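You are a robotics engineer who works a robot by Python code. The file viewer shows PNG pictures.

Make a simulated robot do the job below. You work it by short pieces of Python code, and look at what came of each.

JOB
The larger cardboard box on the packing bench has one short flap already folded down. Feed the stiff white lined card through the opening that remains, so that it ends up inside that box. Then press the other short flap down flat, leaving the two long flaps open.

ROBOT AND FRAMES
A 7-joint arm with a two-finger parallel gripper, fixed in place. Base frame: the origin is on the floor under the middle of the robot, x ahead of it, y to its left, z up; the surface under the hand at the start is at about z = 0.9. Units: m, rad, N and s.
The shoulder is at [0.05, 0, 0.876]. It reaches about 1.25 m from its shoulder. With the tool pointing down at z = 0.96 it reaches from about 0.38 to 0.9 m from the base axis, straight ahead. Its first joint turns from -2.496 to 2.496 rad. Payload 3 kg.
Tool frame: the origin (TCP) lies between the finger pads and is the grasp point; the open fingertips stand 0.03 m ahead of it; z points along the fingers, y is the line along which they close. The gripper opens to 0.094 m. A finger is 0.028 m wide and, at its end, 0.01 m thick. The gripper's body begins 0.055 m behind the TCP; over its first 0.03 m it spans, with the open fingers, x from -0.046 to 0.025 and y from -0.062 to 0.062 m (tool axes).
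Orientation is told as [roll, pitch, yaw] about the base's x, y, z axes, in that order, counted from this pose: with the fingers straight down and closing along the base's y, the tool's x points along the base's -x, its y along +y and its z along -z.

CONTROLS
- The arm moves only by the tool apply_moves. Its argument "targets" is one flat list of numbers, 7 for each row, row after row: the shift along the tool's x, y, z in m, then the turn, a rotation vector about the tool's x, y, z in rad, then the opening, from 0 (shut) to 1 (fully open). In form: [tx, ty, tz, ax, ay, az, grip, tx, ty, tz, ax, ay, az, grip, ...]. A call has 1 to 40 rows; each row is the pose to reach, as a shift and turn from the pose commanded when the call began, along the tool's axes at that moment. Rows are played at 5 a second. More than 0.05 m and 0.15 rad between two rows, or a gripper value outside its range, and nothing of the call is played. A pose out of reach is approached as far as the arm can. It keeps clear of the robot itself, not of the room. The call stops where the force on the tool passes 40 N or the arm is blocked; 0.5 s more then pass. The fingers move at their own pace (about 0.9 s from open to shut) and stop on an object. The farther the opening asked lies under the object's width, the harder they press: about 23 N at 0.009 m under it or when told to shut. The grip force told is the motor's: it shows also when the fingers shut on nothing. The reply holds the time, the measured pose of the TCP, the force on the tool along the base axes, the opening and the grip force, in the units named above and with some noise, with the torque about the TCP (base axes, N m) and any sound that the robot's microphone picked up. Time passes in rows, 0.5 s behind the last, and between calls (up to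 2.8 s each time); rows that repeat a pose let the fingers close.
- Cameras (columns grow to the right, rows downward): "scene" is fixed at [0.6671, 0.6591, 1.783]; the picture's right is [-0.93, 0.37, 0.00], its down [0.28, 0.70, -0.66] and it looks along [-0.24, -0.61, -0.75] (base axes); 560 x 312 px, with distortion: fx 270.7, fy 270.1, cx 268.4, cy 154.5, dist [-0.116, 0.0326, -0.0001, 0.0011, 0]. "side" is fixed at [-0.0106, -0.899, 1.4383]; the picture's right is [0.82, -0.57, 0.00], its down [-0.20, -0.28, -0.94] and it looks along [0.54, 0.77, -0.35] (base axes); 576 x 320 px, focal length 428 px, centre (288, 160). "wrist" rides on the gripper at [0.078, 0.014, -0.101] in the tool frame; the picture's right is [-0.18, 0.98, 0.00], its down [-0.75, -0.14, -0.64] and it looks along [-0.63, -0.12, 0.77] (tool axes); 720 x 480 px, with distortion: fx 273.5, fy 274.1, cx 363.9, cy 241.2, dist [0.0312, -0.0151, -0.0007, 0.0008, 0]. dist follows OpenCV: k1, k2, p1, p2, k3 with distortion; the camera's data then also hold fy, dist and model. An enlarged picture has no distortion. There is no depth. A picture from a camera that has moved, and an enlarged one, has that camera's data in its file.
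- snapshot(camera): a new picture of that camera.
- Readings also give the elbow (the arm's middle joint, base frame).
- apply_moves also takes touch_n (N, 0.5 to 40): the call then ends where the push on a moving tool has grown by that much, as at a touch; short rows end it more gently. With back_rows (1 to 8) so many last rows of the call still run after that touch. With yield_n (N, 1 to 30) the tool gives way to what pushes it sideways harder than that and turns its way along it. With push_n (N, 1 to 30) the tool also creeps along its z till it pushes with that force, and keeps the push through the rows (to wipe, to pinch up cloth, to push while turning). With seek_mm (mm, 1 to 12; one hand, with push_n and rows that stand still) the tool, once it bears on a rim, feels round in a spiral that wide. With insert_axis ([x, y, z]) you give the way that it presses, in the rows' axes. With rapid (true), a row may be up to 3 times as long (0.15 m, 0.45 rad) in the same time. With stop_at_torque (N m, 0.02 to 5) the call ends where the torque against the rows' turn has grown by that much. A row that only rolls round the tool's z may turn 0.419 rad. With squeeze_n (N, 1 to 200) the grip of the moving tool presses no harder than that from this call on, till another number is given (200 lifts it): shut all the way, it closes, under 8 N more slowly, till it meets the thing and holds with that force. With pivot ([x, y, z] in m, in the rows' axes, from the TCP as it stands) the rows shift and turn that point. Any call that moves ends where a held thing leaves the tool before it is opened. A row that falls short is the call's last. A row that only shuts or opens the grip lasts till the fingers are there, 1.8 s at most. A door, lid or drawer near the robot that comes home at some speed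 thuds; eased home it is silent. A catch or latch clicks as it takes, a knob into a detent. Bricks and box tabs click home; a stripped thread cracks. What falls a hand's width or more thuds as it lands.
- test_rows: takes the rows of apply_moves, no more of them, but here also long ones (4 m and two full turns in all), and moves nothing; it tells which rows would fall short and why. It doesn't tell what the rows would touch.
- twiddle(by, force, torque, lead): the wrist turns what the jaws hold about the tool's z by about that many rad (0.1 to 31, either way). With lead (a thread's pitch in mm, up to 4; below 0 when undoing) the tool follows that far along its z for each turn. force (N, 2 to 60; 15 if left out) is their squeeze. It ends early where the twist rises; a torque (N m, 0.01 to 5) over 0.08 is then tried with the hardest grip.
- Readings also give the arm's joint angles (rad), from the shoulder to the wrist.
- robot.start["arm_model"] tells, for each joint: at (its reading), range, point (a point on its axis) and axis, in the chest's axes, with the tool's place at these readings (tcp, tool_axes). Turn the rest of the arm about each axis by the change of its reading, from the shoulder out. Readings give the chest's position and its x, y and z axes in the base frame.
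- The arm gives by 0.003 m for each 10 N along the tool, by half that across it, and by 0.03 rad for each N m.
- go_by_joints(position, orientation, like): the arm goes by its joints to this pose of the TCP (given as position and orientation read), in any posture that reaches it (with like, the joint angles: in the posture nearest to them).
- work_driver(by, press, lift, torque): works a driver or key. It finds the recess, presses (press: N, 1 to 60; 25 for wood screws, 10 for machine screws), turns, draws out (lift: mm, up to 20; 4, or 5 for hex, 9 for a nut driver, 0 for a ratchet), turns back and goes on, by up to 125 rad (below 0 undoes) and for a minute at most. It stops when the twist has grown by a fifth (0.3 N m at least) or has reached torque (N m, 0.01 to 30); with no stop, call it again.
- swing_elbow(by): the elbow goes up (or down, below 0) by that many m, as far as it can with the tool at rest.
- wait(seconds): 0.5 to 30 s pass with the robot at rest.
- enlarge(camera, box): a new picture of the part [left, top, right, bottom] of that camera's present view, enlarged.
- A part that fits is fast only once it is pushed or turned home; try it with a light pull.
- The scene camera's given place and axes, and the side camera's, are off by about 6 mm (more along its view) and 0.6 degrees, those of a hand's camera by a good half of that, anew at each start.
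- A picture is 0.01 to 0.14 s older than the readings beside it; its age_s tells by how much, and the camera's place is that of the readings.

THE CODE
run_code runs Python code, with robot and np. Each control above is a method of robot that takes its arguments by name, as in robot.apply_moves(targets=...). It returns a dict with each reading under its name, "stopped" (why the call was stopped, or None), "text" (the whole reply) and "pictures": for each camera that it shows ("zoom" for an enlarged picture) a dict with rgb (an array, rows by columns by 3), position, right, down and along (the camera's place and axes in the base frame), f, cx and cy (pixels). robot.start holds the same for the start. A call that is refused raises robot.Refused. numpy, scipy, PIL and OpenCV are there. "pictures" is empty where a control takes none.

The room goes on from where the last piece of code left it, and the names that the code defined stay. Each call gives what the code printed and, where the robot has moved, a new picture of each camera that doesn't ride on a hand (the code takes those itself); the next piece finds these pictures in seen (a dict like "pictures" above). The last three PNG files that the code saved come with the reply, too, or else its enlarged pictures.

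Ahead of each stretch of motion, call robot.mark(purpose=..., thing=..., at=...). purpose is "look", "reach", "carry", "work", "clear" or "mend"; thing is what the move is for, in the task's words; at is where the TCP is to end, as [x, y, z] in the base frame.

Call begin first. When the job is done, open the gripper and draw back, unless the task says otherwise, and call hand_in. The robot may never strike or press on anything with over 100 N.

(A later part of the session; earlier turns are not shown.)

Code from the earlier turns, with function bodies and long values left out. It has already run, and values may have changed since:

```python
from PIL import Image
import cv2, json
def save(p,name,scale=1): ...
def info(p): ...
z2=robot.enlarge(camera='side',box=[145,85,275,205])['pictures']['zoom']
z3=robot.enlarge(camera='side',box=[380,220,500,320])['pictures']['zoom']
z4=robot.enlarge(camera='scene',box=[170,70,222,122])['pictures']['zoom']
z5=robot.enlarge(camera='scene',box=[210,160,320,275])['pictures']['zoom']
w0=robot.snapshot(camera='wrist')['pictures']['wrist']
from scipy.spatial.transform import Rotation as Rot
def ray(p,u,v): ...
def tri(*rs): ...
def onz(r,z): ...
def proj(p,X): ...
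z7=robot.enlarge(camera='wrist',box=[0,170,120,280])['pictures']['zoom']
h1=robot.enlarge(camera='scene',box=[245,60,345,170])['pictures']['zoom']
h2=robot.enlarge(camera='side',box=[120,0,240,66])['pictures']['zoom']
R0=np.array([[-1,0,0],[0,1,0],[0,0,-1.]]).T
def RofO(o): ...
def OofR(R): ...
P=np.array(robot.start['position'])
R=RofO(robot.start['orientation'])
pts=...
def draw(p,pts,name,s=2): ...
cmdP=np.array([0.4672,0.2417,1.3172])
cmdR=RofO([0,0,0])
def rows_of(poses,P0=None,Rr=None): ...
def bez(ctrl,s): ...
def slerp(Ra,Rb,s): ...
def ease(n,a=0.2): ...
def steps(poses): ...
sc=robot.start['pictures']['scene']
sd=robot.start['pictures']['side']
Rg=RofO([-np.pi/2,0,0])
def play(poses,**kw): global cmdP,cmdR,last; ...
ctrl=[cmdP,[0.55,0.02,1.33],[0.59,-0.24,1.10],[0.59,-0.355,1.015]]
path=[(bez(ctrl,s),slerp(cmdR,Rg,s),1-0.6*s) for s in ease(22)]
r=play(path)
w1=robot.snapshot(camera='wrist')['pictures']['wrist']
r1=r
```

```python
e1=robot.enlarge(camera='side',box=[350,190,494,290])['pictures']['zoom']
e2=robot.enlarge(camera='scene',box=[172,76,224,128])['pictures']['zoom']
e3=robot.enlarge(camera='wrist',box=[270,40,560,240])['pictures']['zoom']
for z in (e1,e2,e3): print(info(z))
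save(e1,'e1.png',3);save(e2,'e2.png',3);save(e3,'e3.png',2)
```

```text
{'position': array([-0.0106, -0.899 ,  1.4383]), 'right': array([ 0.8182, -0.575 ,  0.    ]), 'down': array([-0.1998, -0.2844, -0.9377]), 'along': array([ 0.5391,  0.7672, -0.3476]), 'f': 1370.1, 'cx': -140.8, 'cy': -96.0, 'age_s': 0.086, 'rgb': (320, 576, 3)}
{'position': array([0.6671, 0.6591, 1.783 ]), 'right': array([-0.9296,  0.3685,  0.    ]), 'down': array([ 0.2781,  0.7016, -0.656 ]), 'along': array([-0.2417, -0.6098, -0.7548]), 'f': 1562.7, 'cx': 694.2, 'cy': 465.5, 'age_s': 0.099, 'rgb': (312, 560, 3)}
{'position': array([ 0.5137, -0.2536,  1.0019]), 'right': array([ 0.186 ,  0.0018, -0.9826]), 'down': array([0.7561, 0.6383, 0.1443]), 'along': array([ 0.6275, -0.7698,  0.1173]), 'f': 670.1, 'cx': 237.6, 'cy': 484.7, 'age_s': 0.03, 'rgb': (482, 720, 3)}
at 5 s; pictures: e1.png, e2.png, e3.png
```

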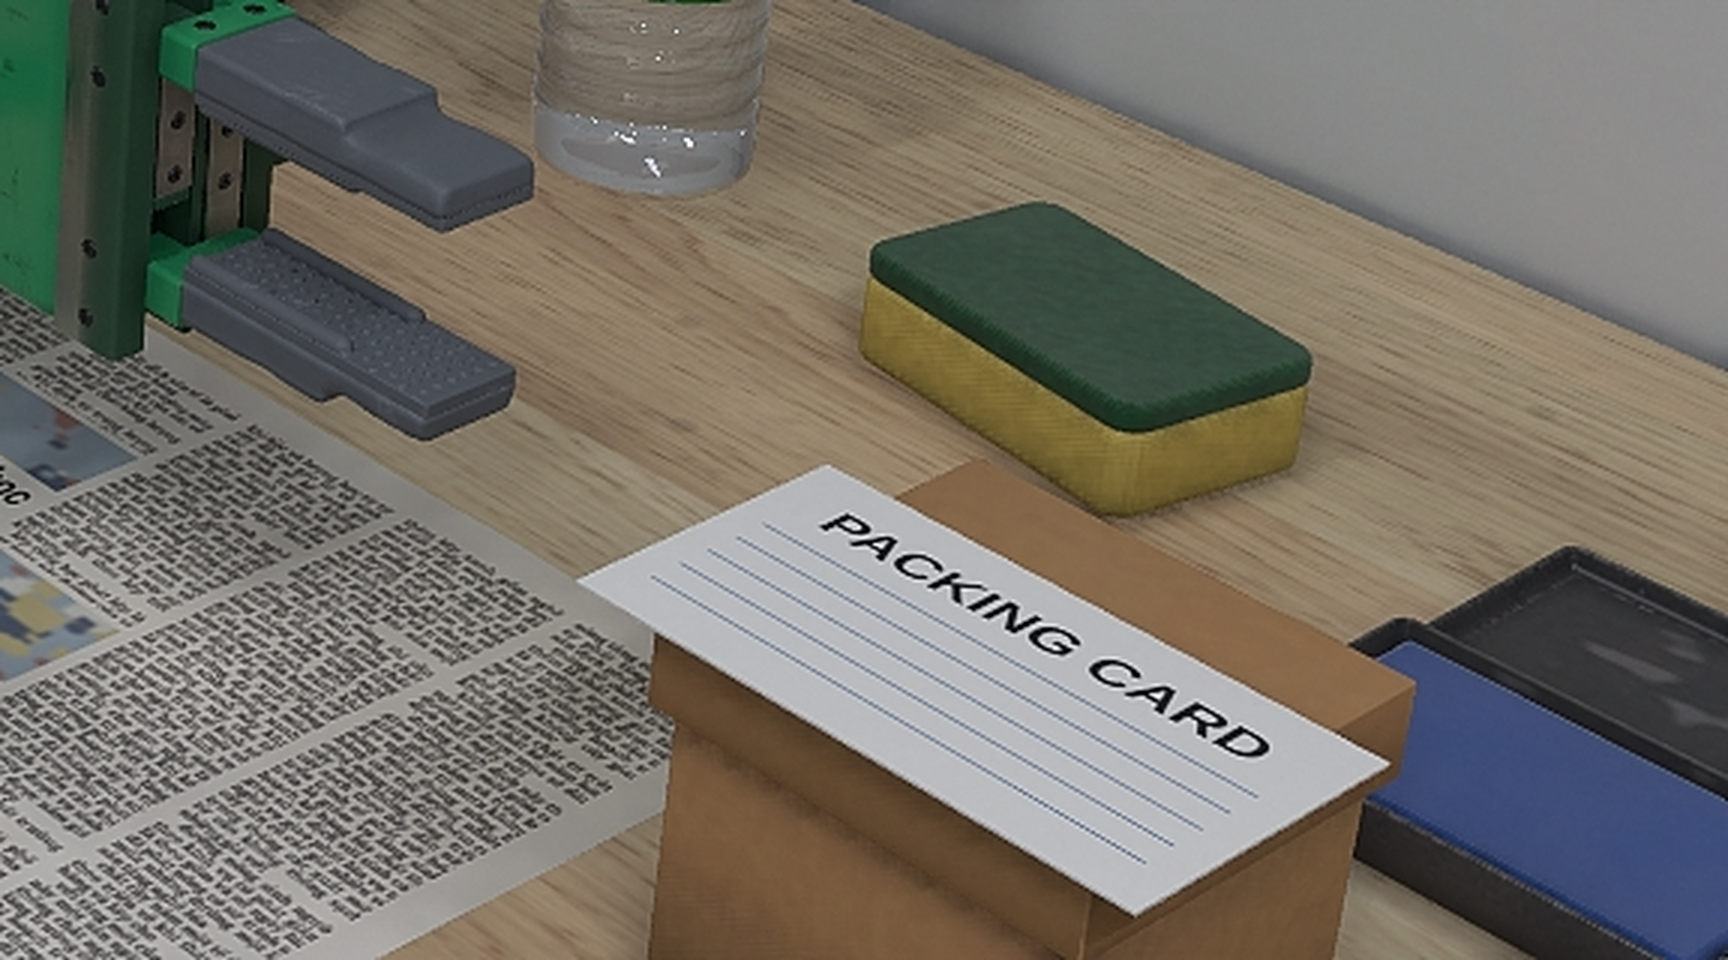

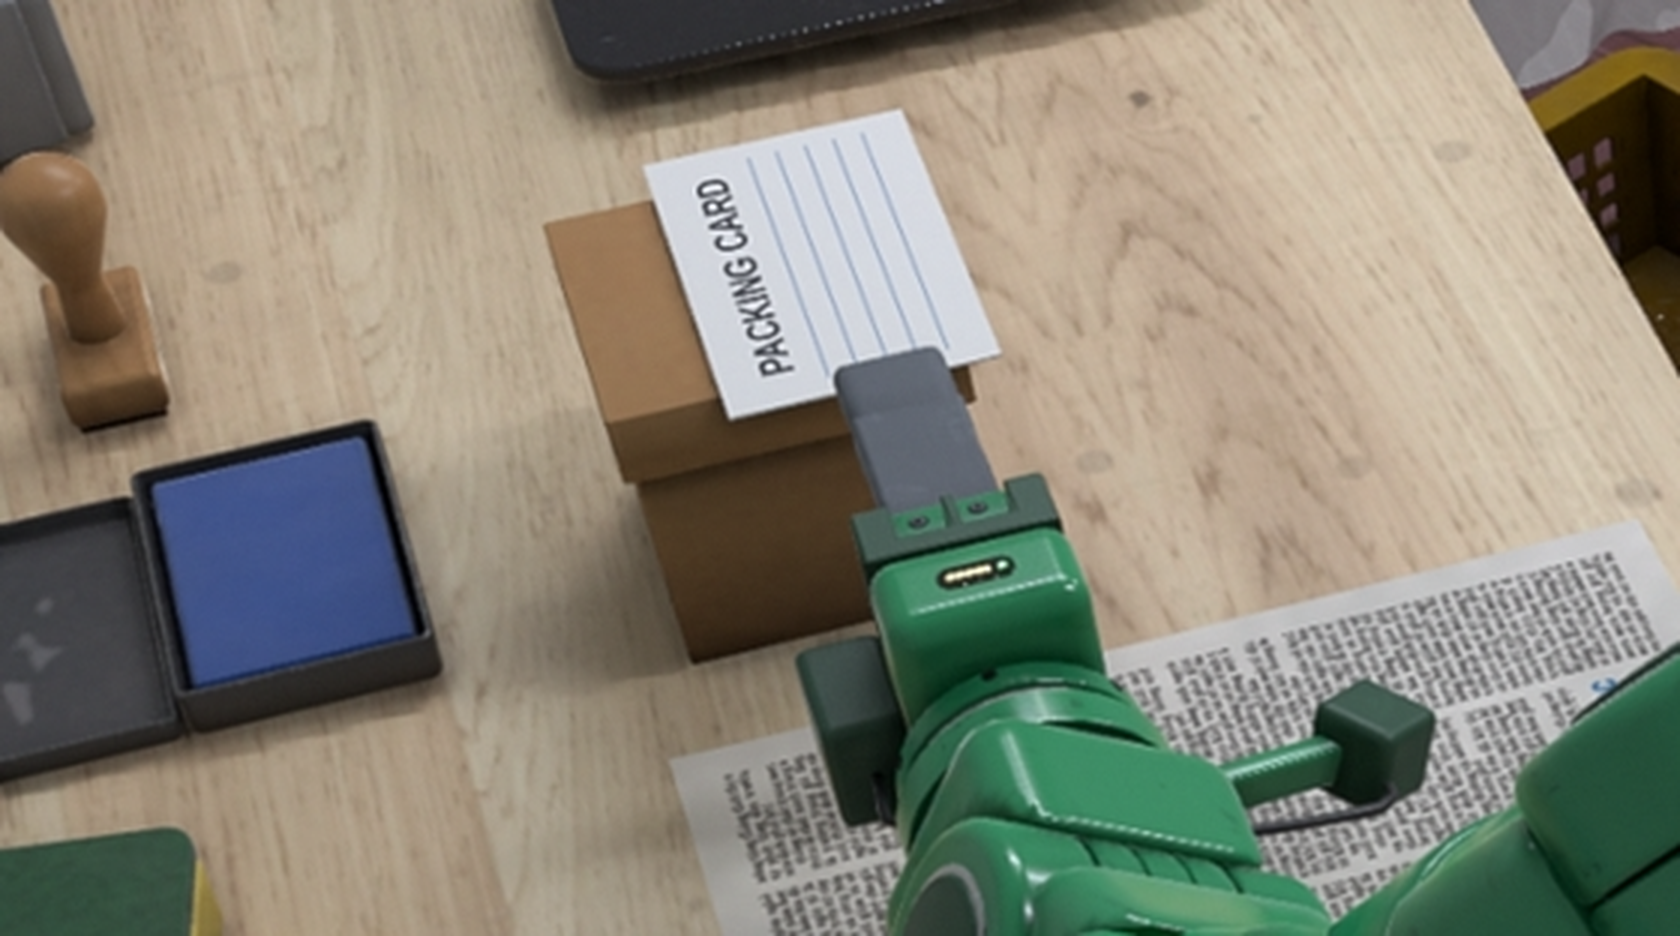

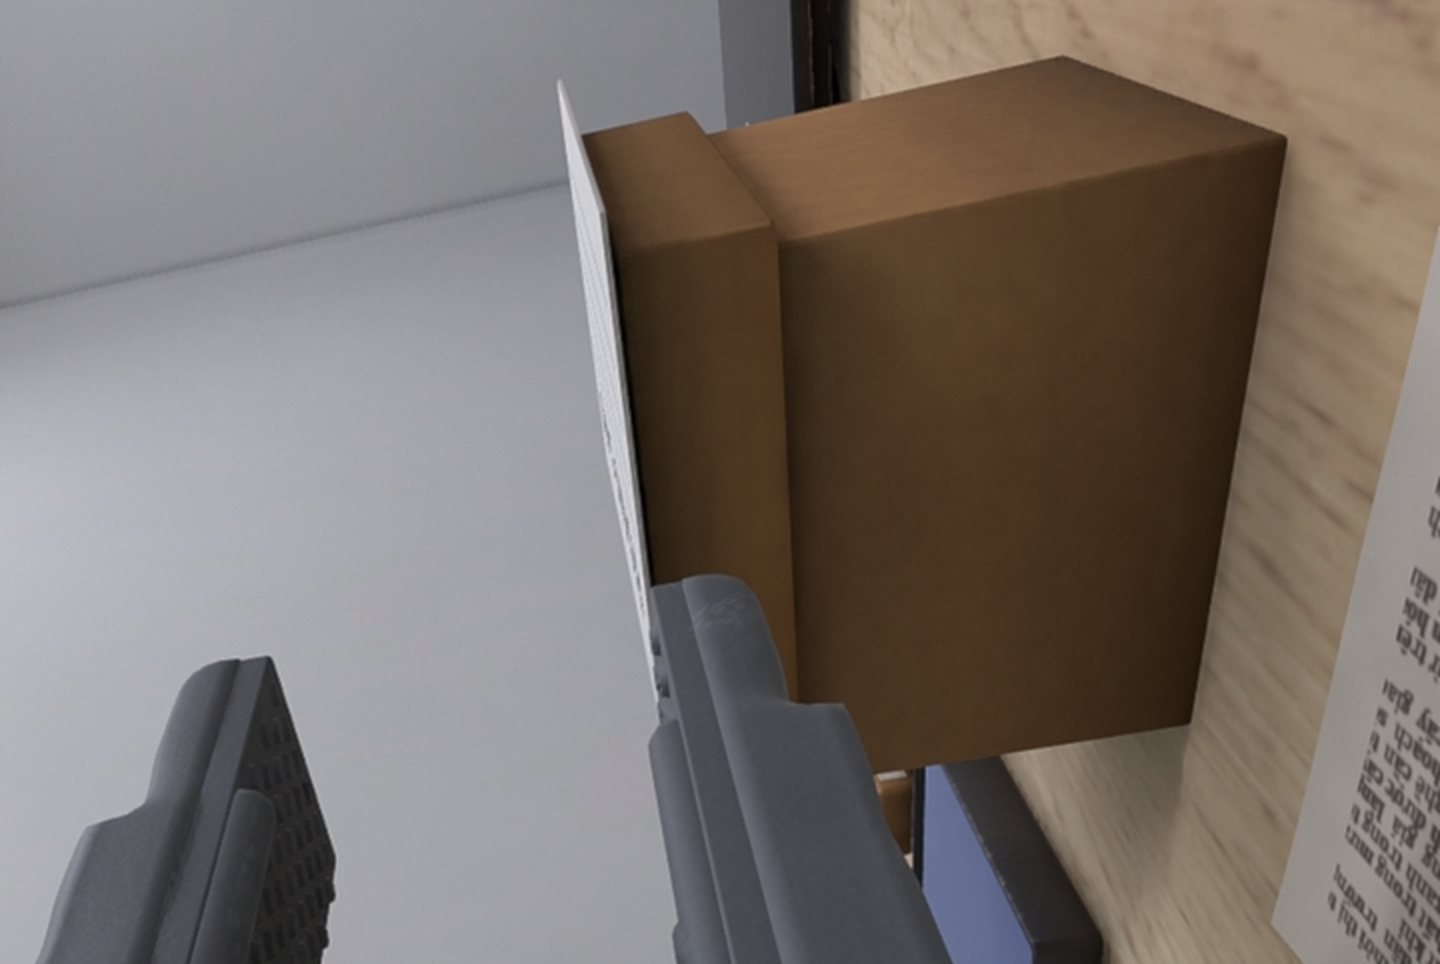

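```python
from scipy.optimize import least_squares
V={'z2':(z2,'side',1),'z3':(z3,'side',1),'z4':(z4,'scene',2),'z5':(z5,'scene',2),'z7':(z7,'wrist',2),'w0':(w0,'wrist',2),'w1':(w1,'wrist',2),'e1':(e1,'side',3),'e2':(e2,'scene',3),'e3':(e3,'wrist',2),'h1':(h1,'scene',3),'h2':(h2,'side',2)}
OBS={
'A':dict(z4=(454,183),e1=(1390,764),e2=(643,165),z7=(128,703)),
'B':dict(z4=(625,147),e1=(1136,915),e2=(902,109),e3=(560,79)),
'C':dict(z4=(690,308),e1=(575,580),e2=(1001,352),e3=(603,212),z7=(247,363)),
'D':dict(z4=(511,350),e1=(827,464),e2=(729,420),z7=(570,628)),
'L++':dict(z4=(430,353),e1=(978,459),e2=(609,424),z7=(647,727)),
'L+-':dict(z4=(388,221),e1=(1416,682),e2=(544,226),z7=(314,781)),
'l-+':dict(z4=(672,339),e1=(648,707),e3=(771,222),z7=(335,344)),
'l++':dict(z4=(441,393),e2=(624,482),z7=(717,670)),
'b-+':dict(z4=(690,462),z3=(157,236),e3=(1286,137),z7=(602,204)),
'b++':dict(z4=(486,511),e2=(692,662),e3=(1191,723),z7=(905,492)),
'news':dict(z4=(472,577),e2=(670,759),z7=(1069,514),w1=(1058,461)),
'LN-':dict(z5=(541,9),z2=(308,105),w0=(557,290)),
'LN+':dict(z5=(817,230),z2=(159,76),w0=(933,3)),
'SN':dict(z5=(511,19),z2=(326,105),w0=(568,319)),
'SF':dict(z5=(317,165),z2=(411,75),w0=(714,482)),
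'LF-':dict(z5=(308,184),z2=(411,68),w0=(732,489)),
'LF+':dict(z5=(581,452),z2=(268,45),w0=(1041,339)),
'RN-':dict(z5=(529,98),z2=(322,178),w0=(600,264)),
'RF-':dict(z5=(336,252),z2=(411,141),w0=(725,420)),
'RN+':dict(z5=(792,316),z2=(171,145),w0=(907,30)),
'RF+':dict(z5=(596,514),w0=(989,272)),
'BN+':dict(z5=(773,408),z2=(180,246)),
'BF-':dict(z5=(357,345),z2=(414,239)),
'FE':dict(z5=(685,236),w0=(777,132)),
}
P0=np.array(robot.start['position']);Rr0=RofO(robot.start['orientation']);P1=np.array(r1['position']);Rr1=RofO(r1['orientation'])
FIX=[(P1,Rr1,(1,-0.0196),dict(e1=(443,232),e3=(271,656))),(P1,Rr1,(-1,-0.0196),dict(e1=(532,198),e3=(335,860))),
(P1,Rr1,(1,0.0196),dict(e1=(428,406),e3=(652,587))),(P1,Rr1,(-1,0.0196),dict(e1=(515,371))),
(P1,Rr1,(0,-0.0286),dict(e2=(886,356))),
(P0,Rr0,(1,0.047),dict(h2=(560,521),w0=(911,306))),(P0,Rr0,(-1,0.047),dict(h2=(648,515),w0=(910,402))),
(P0,Rr0,(1,-0.047),dict(w0=(546,373))),(P0,Rr0,(-1,-0.047),dict(w0=(581,452))),(P0,Rr0,(0,0.056),dict(h1=(806,861))),(P0,Rr0,(0,-0.055),dict(h2=(748,554)))]
CAM=['scene','side','wrist']
def corr(p,c):
    M=np.array([p['right'],p['down'],p['along']]).T
    q=dict(p);q['position']=np.array(p['position'])+M@c[:3]
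    M2=M@Rot.from_rotvec(c[3:]).as_matrix();q['right'],q['down'],q['along']=M2.T
    return q
def solve():
    names=list(OBS)
    X0=np.array([tri(*[ray(V[k][0],u/V[k][2],v/V[k][2]) for k,(u,v) in OBS[n].items()])[0] for n in names])
    def res(x):
        cs={c:x[6*i:6*i+6] for i,c in enumerate(CAM)}
        hw,tz=x[18:20];X=x[20:].reshape(-1,3)
        Q={k:corr(v[0],cs[v[1]]) for k,v in V.items()}
        o=[]
        def add(Xp,ob,sig):
            for k,uv in ob.items():
                d=np.linalg.norm(Xp-Q[k]['position'])
                s=np.hypot(0.6,sig*Q[k]['f']/d)
                o.extend((proj(Q[k],Xp)[0]-np.array(uv)/V[k][2])/s)
        for i,n in enumerate(names): add(X[i],OBS[n],0.0004 if i<11 else 0.0015)
        for Pp,Rp,(sx,y),ob in FIX: add(Pp+Rp@np.array([sx*hw,y,tz]),ob,0.0005)
        for c in CAM: o.extend(cs[c]/np.array([.004,.004,.007,.008,.008,.008])/(0.55 if c=='wrist' else 1))
        o.extend([(hw-0.013)/0.001,(tz-0.03)/0.0007])
        return np.array(o)
    s=least_squares(res,np.r_[np.zeros(18),0.013,0.03,X0.ravel()],loss='soft_l1',x_scale=0.001)
    sdv=np.sqrt(np.diag(np.linalg.inv(s.jac.T@s.jac)))
    print(s.cost,len(s.fun),np.abs(s.fun).max());print(s.x[:18].reshape(3,6),s.x[18:20])
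    PT=dict(zip(names,s.x[20:].reshape(-1,3)))
    for n,e in zip(names,sdv[20:].reshape(-1,3)): print(n,PT[n],e)
    return PT,{c:s.x[6*i:6*i+6] for i,c in enumerate(CAM)}
PT,CS=solve()
```

```text
45.26768602474916 210 3.0008728375546605
[[-0.0037 -0.0022 -0.0068 -0.0035  0.0003  0.0088]
 [ 0.0011  0.0024  0.0038 -0.0045  0.0055 -0.0047]
 [ 0.0007  0.0012  0.0018 -0.0026 -0.0132  0.0002]] [0.0135 0.0298]
A [ 0.6286 -0.5733  0.995 ] [0.0006 0.0011 0.0007]
B [ 0.5527 -0.5733  0.9943] [0.0006 0.0011 0.0006]
C [ 0.5532 -0.4468  0.9944] [0.0005 0.001  0.0005]
D [ 0.6289 -0.4464  0.9945] [0.0006 0.001  0.0006]
L++ [ 0.6602 -0.4604  0.9922] [0.0006 0.001  0.0006]
L+- [ 0.6602 -0.5591  0.9925] [0.0006 0.0011 0.0007]
l-+ [ 0.5616 -0.4612  0.9708] [0.0006 0.001  0.0006]
l++ [ 0.6606 -0.462   0.9707] [0.0007 0.0019 0.0013]
b-+ [ 0.5655 -0.4648  0.9022] [0.0006 0.0011 0.0007]
b++ [ 0.6567 -0.4659  0.9016] [0.0008 0.0014 0.0008]
news [ 0.6708 -0.4265  0.9017] [0.0008 0.0016 0.001 ]
LN- [0.4898 0.1371 1.1125] [0.0011 0.0013 0.0015]
LN+ [0.4066 0.3383 1.112 ] [0.001  0.0012 0.0017]
SN [0.5087 0.1352 1.1095] [0.0011 0.0013 0.0016]
SF [0.6471 0.1935 1.1095] [0.0014 0.0014 0.0016]
LF- [0.6548 0.2061 1.1133] [0.0014 0.0014 0.0018]
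LF+ [0.5707 0.4061 1.1143] [0.0014 0.0014 0.0019]
RN- [0.5034 0.1408 1.0297] [0.0013 0.0015 0.0018]
RF- [0.6496 0.2012 1.0274] [0.0015 0.0015 0.002 ]
RN+ [0.4162 0.3461 1.0287] [0.0019 0.0018 0.003 ]
RF+ [0.5633 0.4063 1.0254] [0.0015 0.0014 0.0031]
BN+ [0.4129 0.3448 0.9012] [0.0016 0.002  0.002 ]
BF- [0.6519 0.2009 0.9035] [0.0017 0.0019 0.002 ]
FE [0.451  0.2722 1.03  ] [0.0014 0.0015 0.0039]
at 5 s; pictures: none, as the robot has not moved
```

```python
ctrl=[cmdP,[0.5905,-0.385,0.996],[0.5905,-0.40,0.9942],[0.5905,-0.4285,0.9942]]
path=[(bez(ctrl,s),Rg,0.4-0.15*s) for s in [0.15,0.38,0.62,0.8,0.93,1.0]]
print(steps(path))
r=play(path);r2=r
e4=robot.enlarge(camera='side',box=[370,210,466,290])['pictures']['zoom']
e5=robot.enlarge(camera='wrist',box=[240,40,480,280])['pictures']['zoom']
save(e4,'e4.png',3);save(e5,'e5.png',2)
```

```text
(np.float64(0.01833815414294352), 0.0)
None | t: 6.7; position: [0.5906, -0.4271, 0.9943]; orientation: [-1.57, -0.002, 0.0]; wrist_force: [0.0, 0.6, -0.1]; ft_torque: [0.03, -0.02, 0.0]; gripper_width: 0.0229; grip_force: 0.0; joint angles: [0.571, 0.258, -0.492, 0.454, -1.114, 0.351, 1.1]; elbow: [0.4971, -0.0175, 1.1862]; joints allow a turn about the tool's z of: [1.92, -4.189];  []
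at 7 s; pictures: scene, side, e4.png, e5.png
```

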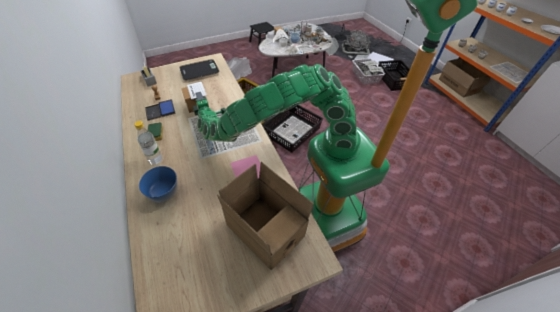

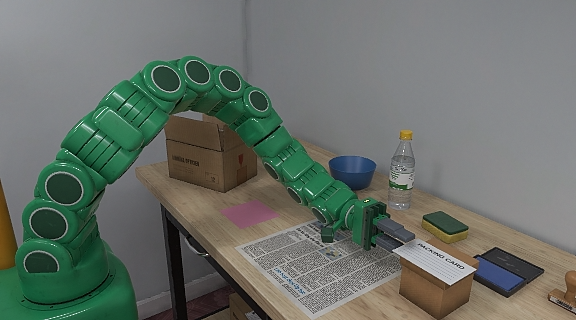

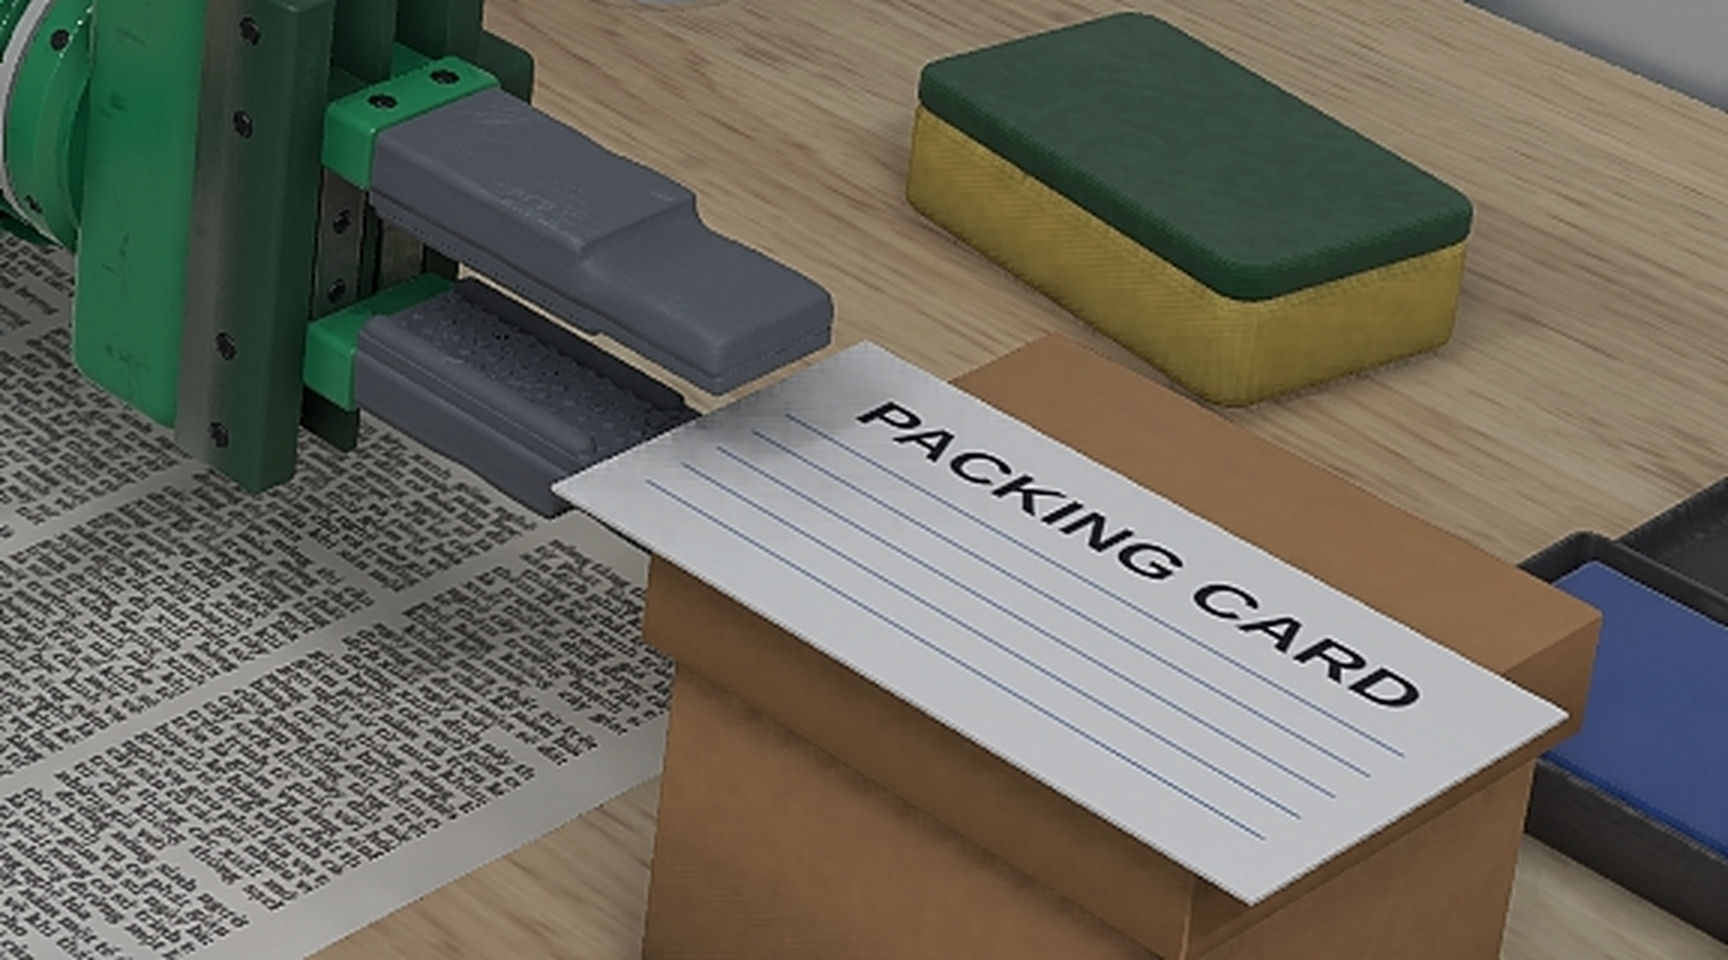

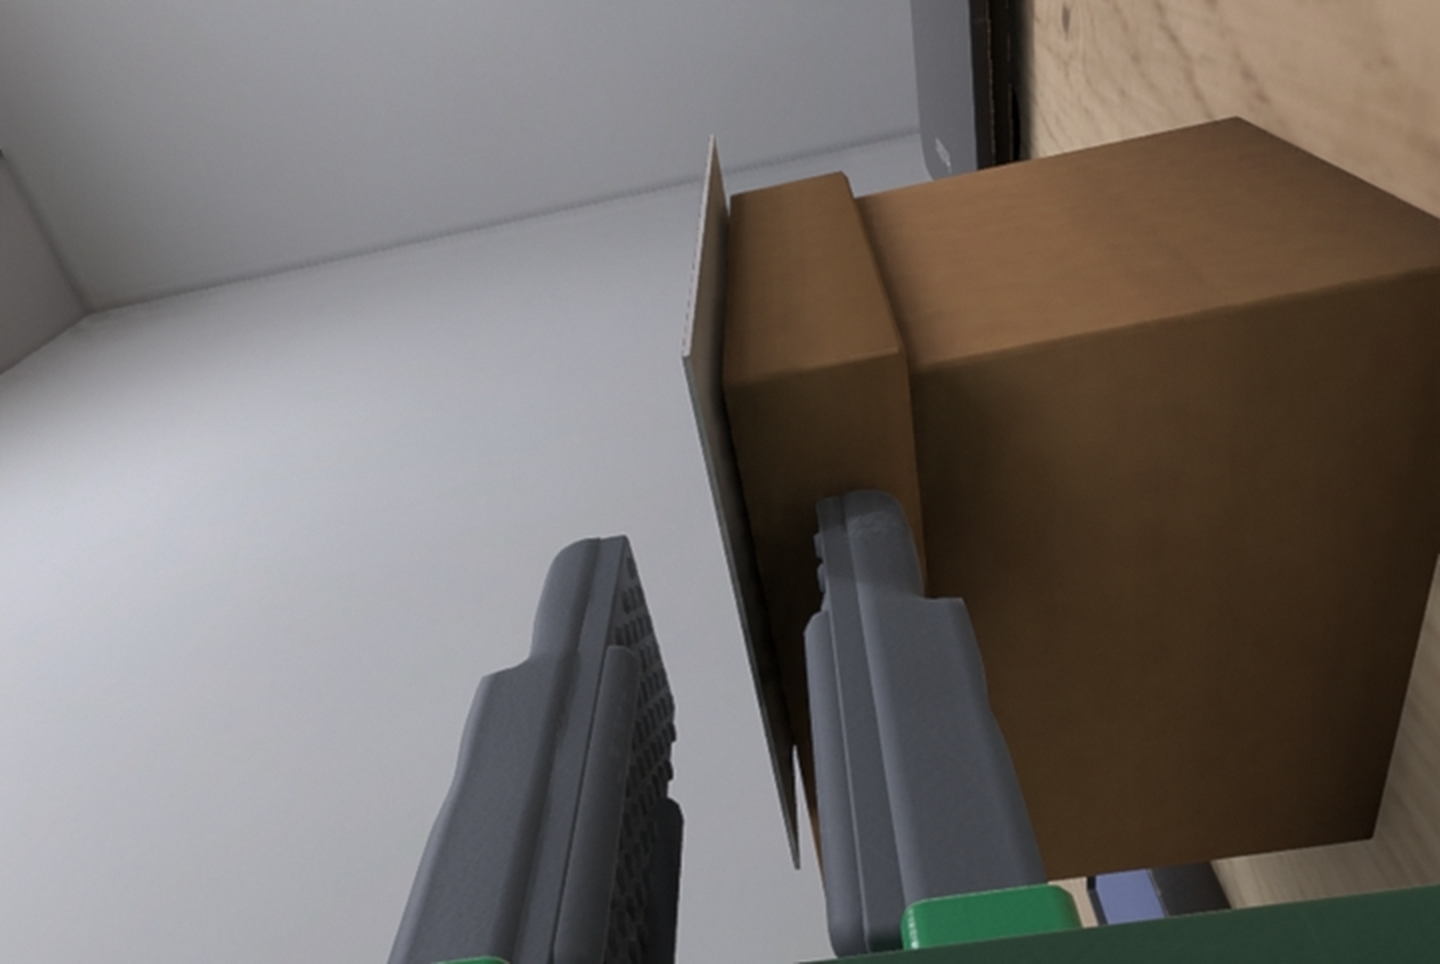

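```python
V['e4']=(e4,'side',3);V['e5']=(e5,'wrist',2)
OBS['A']['e4']=(1569,714);OBS['B'].update(e4=(1253,904),e5=(712,135));OBS['C'].update(e4=(550,487),e5=(685,356));OBS['D'].update(e4=(866,340),e5=(797,869))
OBS['l-+'].update(e4=(643,640),e5=(902,350));OBS['b++']['e5']=(1373,838)
P2=np.array(r2['position']);Rr2=RofO(r2['orientation'])
FIX+=[(P2,Rr2,(1,-0.0115),dict(e4=(716,396),e5=(626,535))),(P2,Rr2,(-1,-0.0115),dict(e4=(831,344),e5=(674,712))),(P2,Rr2,(1,0.0115),dict(e5=(817,501)))]
PT,CS=solve()
```

```text
56.38255515044937 240 3.288212822801029
[[-0.0047 -0.003  -0.0081 -0.0048  0.0017  0.008 ]
 [ 0.0011  0.0034  0.004  -0.0037  0.005  -0.0031]
 [ 0.0008  0.0012  0.0008 -0.0033 -0.0114  0.0021]] [0.0137 0.0293]
A [ 0.6284 -0.5726  0.9938] [0.0004 0.0011 0.0005]
B [ 0.5526 -0.5728  0.9933] [0.0004 0.0011 0.0005]
C [ 0.5529 -0.446   0.9935] [0.0004 0.001  0.0004]
D [ 0.6288 -0.4458  0.9935] [0.0004 0.001  0.0004]
L++ [ 0.66   -0.4598  0.9912] [0.0005 0.0011 0.0005]
L+- [ 0.66   -0.5585  0.9914] [0.0005 0.0012 0.0006]
l-+ [ 0.5614 -0.4602  0.9699] [0.0004 0.0011 0.0004]
l++ [ 0.6604 -0.4611  0.9698] [0.0006 0.0019 0.0012]
b-+ [ 0.5653 -0.4639  0.9013] [0.0004 0.0012 0.0006]
b++ [ 0.6564 -0.4644  0.9009] [0.0007 0.0014 0.0007]
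news [ 0.6706 -0.4252  0.901 ] [0.0007 0.0017 0.001 ]
LN- [0.4898 0.1378 1.1126] [0.001  0.0013 0.0016]
LN+ [0.4066 0.3393 1.1126] [0.0009 0.0012 0.0019]
SN [0.5087 0.1359 1.1096] [0.0011 0.0014 0.0017]
SF [0.6473 0.1943 1.1096] [0.0013 0.0014 0.0017]
LF- [0.6549 0.2069 1.1134] [0.0014 0.0014 0.0019]
LF+ [0.5709 0.4071 1.1149] [0.0014 0.0014 0.002 ]
RN- [0.5034 0.1417 1.0298] [0.0013 0.0015 0.0019]
RF- [0.6497 0.2021 1.0275] [0.0014 0.0015 0.002 ]
RN+ [0.4162 0.3473 1.0292] [0.0018 0.0018 0.0032]
RF+ [0.5635 0.4075 1.0263] [0.0014 0.0014 0.0032]
BN+ [0.4128 0.3461 0.9017] [0.0016 0.002  0.0022]
BF- [0.6519 0.2021 0.9035] [0.0016 0.0019 0.0021]
FE [0.451  0.2733 1.0305] [0.0013 0.0015 0.004 ]
at 7 s; pictures: none, as the robot has not moved
```

```python
robot.mark(purpose='reach',thing='stiff white lined card',at=[0.5905,-0.4293,0.9944])
pg=np.array([0.5905,-0.4293,0.9944])
r=play([(pg,Rg,0.12),(pg,Rg,0.0)]);r3=r
e6=robot.enlarge(camera='side',box=[370,210,466,290])['pictures']['zoom']
e7=robot.enlarge(camera='wrist',box=[240,40,480,280])['pictures']['zoom']
save(e6,'e6.png',2);save(e7,'e7.png',2)
```

```text
None | t: 7.5; position: [0.5895, -0.43, 0.9945]; orientation: [-1.57, -0.002, 0.0]; wrist_force: [-0.7, 0.2, -0.8]; ft_torque: [0.02, -0.03, -0.03]; gripper_width: 0.0013; grip_force: 23.0; joint angles: [0.574, 0.258, -0.492, 0.454, -1.115, 0.351, 1.1]; elbow: [0.4969, -0.022, 1.1871]; joints allow a turn about the tool's z of: [1.92, -4.189];  []
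at 8 s; pictures: scene, side, e6.png, e7.png
```

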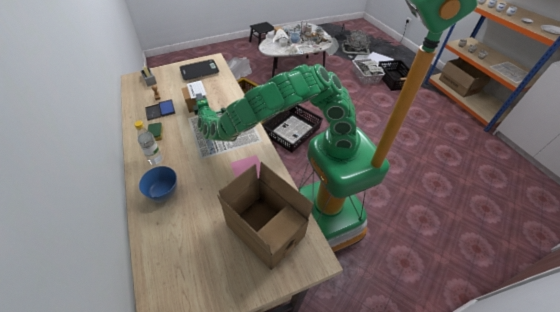

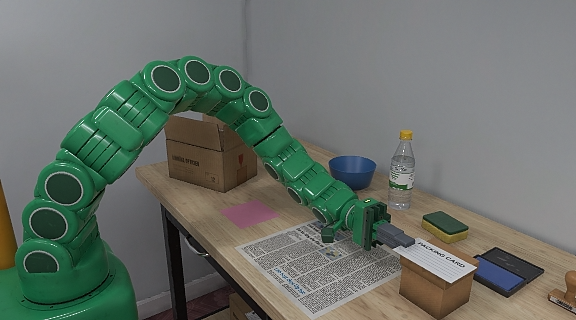

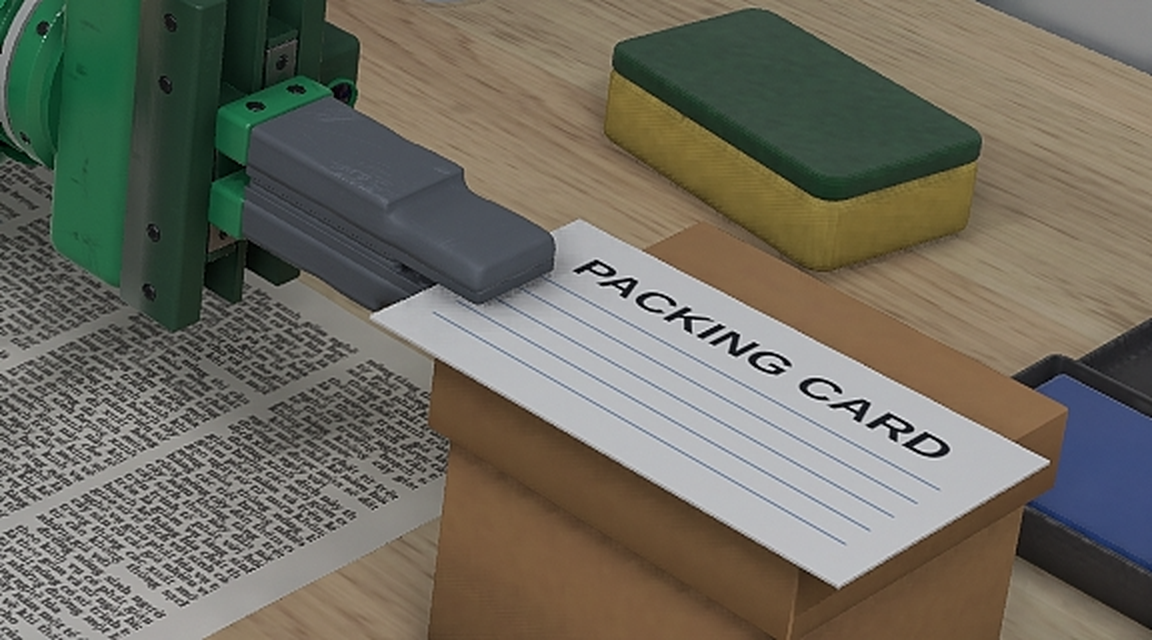

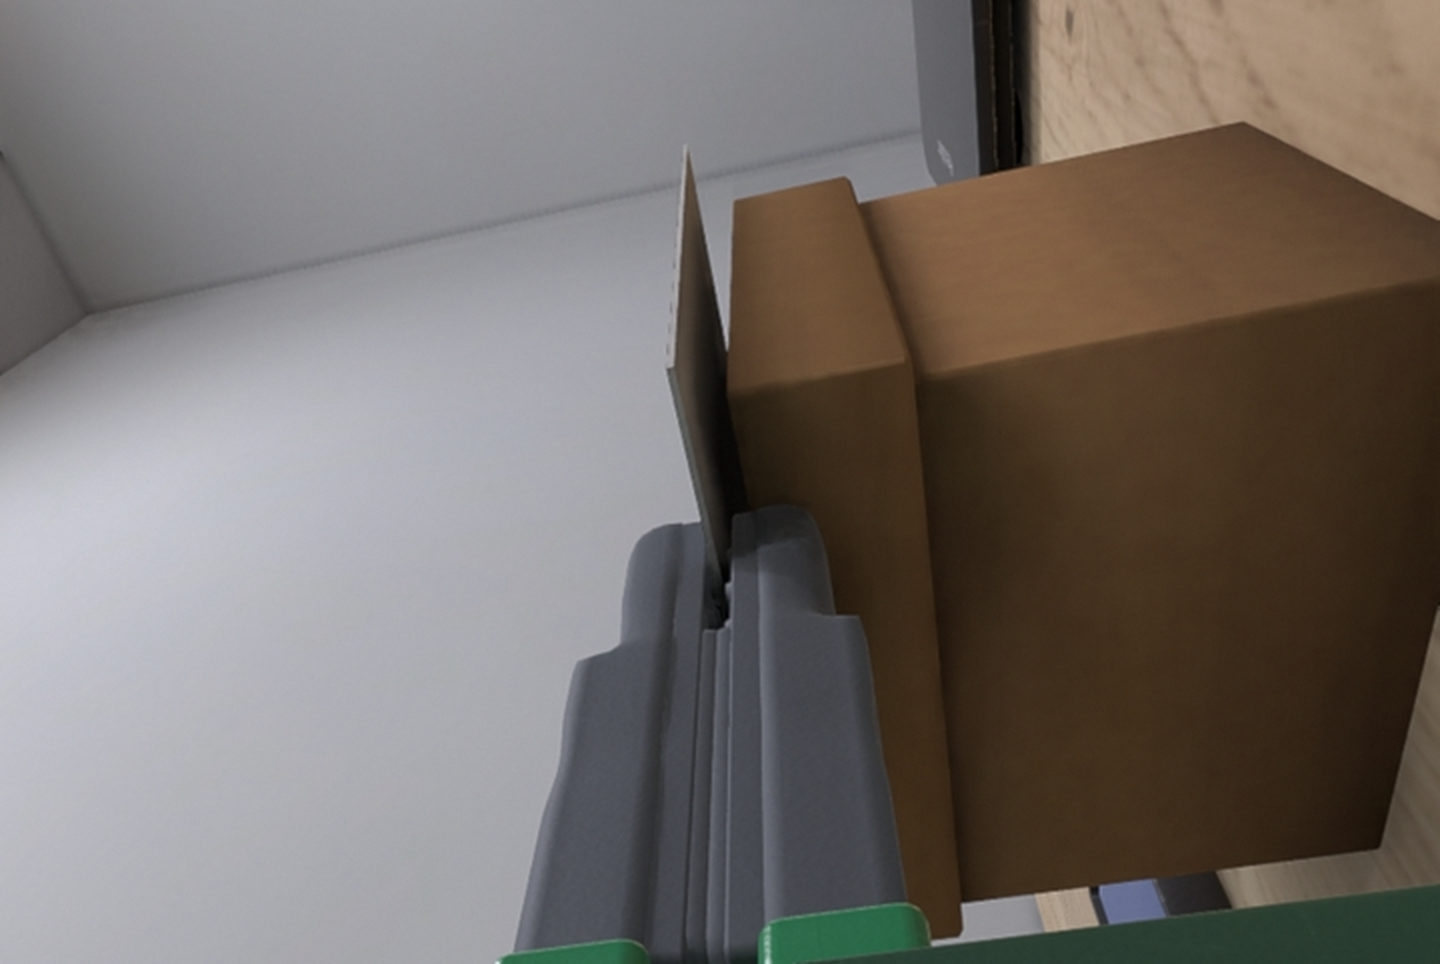

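```python
yaw=np.radians(22.6);U=np.array([np.cos(yaw),np.sin(yaw),0]);Vv=np.array([-np.sin(yaw),np.cos(yaw),0]);O=np.array([0.5032,0.1415,0])
def B(u,v,z): return O+u*U+v*Vv+np.array([0,0,z])
def Binv(X): return np.array([(X-O)@U,(X-O)@Vv,X[2]])
for n in list(PT)[11:]: print(n,Binv(PT[n]))
def Rb(deg): return RofO([np.radians(deg),0,yaw])
LC=0.1427
tip0=cmdP+LC*cmdR[:,2]
Rin=Rb(-25)
ctrl=[tip0,tip0+[0,0.01,0.16],[0.59,0.08,1.27],B(0.097,0.055,1.15)]
ss=np.linspace(0,1,400);cv_=np.array([bez(ctrl,s) for s in ss]);al=np.r_[0,np.cumsum(np.linalg.norm(np.diff(cv_,axis=0),axis=1))];al/=al[-1]
path=[]
for a in ease(24):
    s=np.interp(a,al,ss);Rk=slerp(cmdR,Rin,np.clip((a-0.03)/0.97,0,1))
    path.append((bez(ctrl,s)-LC*Rk[:,2],Rk,0.0))
for p,Rk,g in path: print(p,Binv(p+LC*Rk[:,2]))
pin=B(0.097,0.022,0.909)-LC*Rin[:,2]
print(steps(path),robot.test_rows(targets=rows_of(path+[(pin,Rin,0)]))['text'],pin)
```

```text
LN- [-0.0138  0.0017  1.1126]
LN+ [-0.0132  0.2197  1.1126]
SN [ 0.003  -0.0073  1.1096]
SF [ 0.1534 -0.0066  1.1096]
LF- [0.1652 0.002  1.1134]
LF+ [0.1645 0.2192 1.1149]
RN- [0.0002 0.0002 1.0298]
RF- [ 0.1586 -0.0004  1.0275]
RN+ [-0.0012  0.2235  1.0292]
RF+ [0.1579 0.2224 1.0263]
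BN+ [-0.0048  0.2236  0.9017]
BF- [ 0.1605 -0.0012  0.9035]
FE [0.0024 0.1417 1.0305]
[ 0.5905 -0.4288  0.9991] [-0.1934 -0.6918  0.9991]
[ 0.5905 -0.4253  1.0129] [-0.1921 -0.6886  1.0129]
[ 0.5895 -0.4141  1.0368] [-0.1877 -0.6782  1.0337]
[ 0.5876 -0.3918  1.0674] [-0.1791 -0.6573  1.0581]
[ 0.5851 -0.3581  1.1006] [-0.166  -0.6254  1.0832]
[ 0.5825 -0.3195  1.1309] [-0.1508 -0.5884  1.105 ]
[ 0.58   -0.2797  1.1576] [-0.1349 -0.5497  1.1232]
[ 0.5776 -0.2394  1.1815] [-0.1188 -0.51    1.1387]
[ 0.5752 -0.1988  1.203 ] [-0.1024 -0.4696  1.1521]
[ 0.573  -0.1583  1.2226] [-0.0858 -0.4287  1.1636]
[ 0.5708 -0.1179  1.2403] [-0.0692 -0.3874  1.1734]
[ 0.5687 -0.0776  1.2562] [-0.0525 -0.3458  1.1818]
[ 0.5667 -0.0376  1.2703] [-0.0358 -0.3039  1.1886]
[0.5648 0.0022 1.2826] [-0.0192 -0.2618  1.1938]
[0.563  0.0417 1.2929] [-0.0026 -0.2195  1.1975]
[0.5612 0.0809 1.3011] [ 0.0139 -0.177   1.1994]
[0.5594 0.1197 1.3069] [ 0.0302 -0.1344  1.1993]
[0.5575 0.1581 1.3099] [ 0.0463 -0.0918  1.1968]
[0.5556 0.1959 1.3094] [ 0.0619 -0.0494  1.1911]
[0.5535 0.2304 1.3046] [ 0.076  -0.0101  1.182 ]
[0.5515 0.256  1.2969] [0.0861 0.0197 1.1712]
[0.5499 0.273  1.2884] [0.0926 0.0399 1.1607]
[0.5488 0.2823 1.2818] [0.096  0.0514 1.1529]
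[0.5484 0.2852 1.2793] [0.097 0.055 1.15 ]
(np.float64(0.049163109093951156), 0.0640799197042743) every row is in reach [0.5611 0.2548 1.0383]
at 8 s; pictures: scene, side
```

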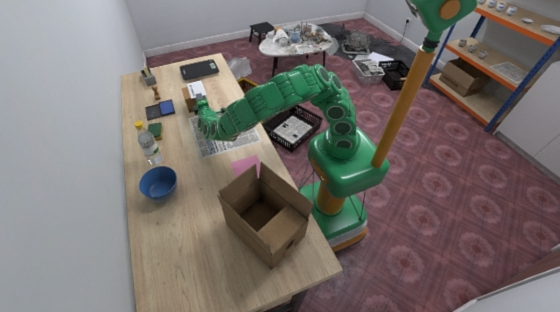

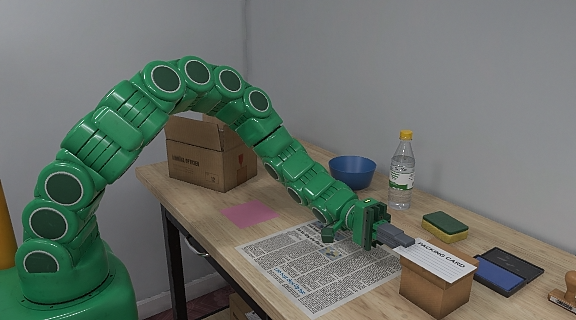

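```python
robot.mark(purpose='carry',thing='stiff white lined card',at=[float(x) for x in pin])
r=play(path);r4=r
w2=robot.snapshot(camera='wrist')['pictures']['wrist']
f1=robot.enlarge(camera='side',box=[130,20,290,200])['pictures']['zoom']
f2=robot.enlarge(camera='scene',box=[200,130,330,275])['pictures']['zoom']
def cardpts(r):
    P=np.array(r['position']);R=RofO(r['orientation'])
    return [P+R@np.array(t) for t in [(0.037,0,LC),(-0.039,0,LC),(0.037,0,LC-0.127),(-0.039,0,LC-0.127)]]
bp=[PT[n] for n in list(PT)[11:]]
draw(corr(w2,CS['wrist']),cardpts(r)+bp,'w2.png');draw(corr(f1,CS['side']),cardpts(r)+bp,'f1.png',3);draw(corr(f2,CS['scene']),cardpts(r)+bp,'f2.png',3)
```

```text
None | t: 12.9; position: [0.5472, 0.2847, 1.2791]; orientation: [-0.435, -0.002, 0.391]; wrist_force: [-0.6, 0.4, 0.3]; ft_torque: [0.02, 0.02, 0.0]; gripper_width: 0.0012; grip_force: 23.3; joint angles: [-0.682, 0.152, -0.04, 0.202, -0.374, 0.663, 0.188]; elbow: [0.2867, 0.2265, 1.497]; joints allow a turn about the tool's z of: [2.793, -3.142];  []
at 13 s; pictures: scene, side, w2.png, f1.png, f2.png
```

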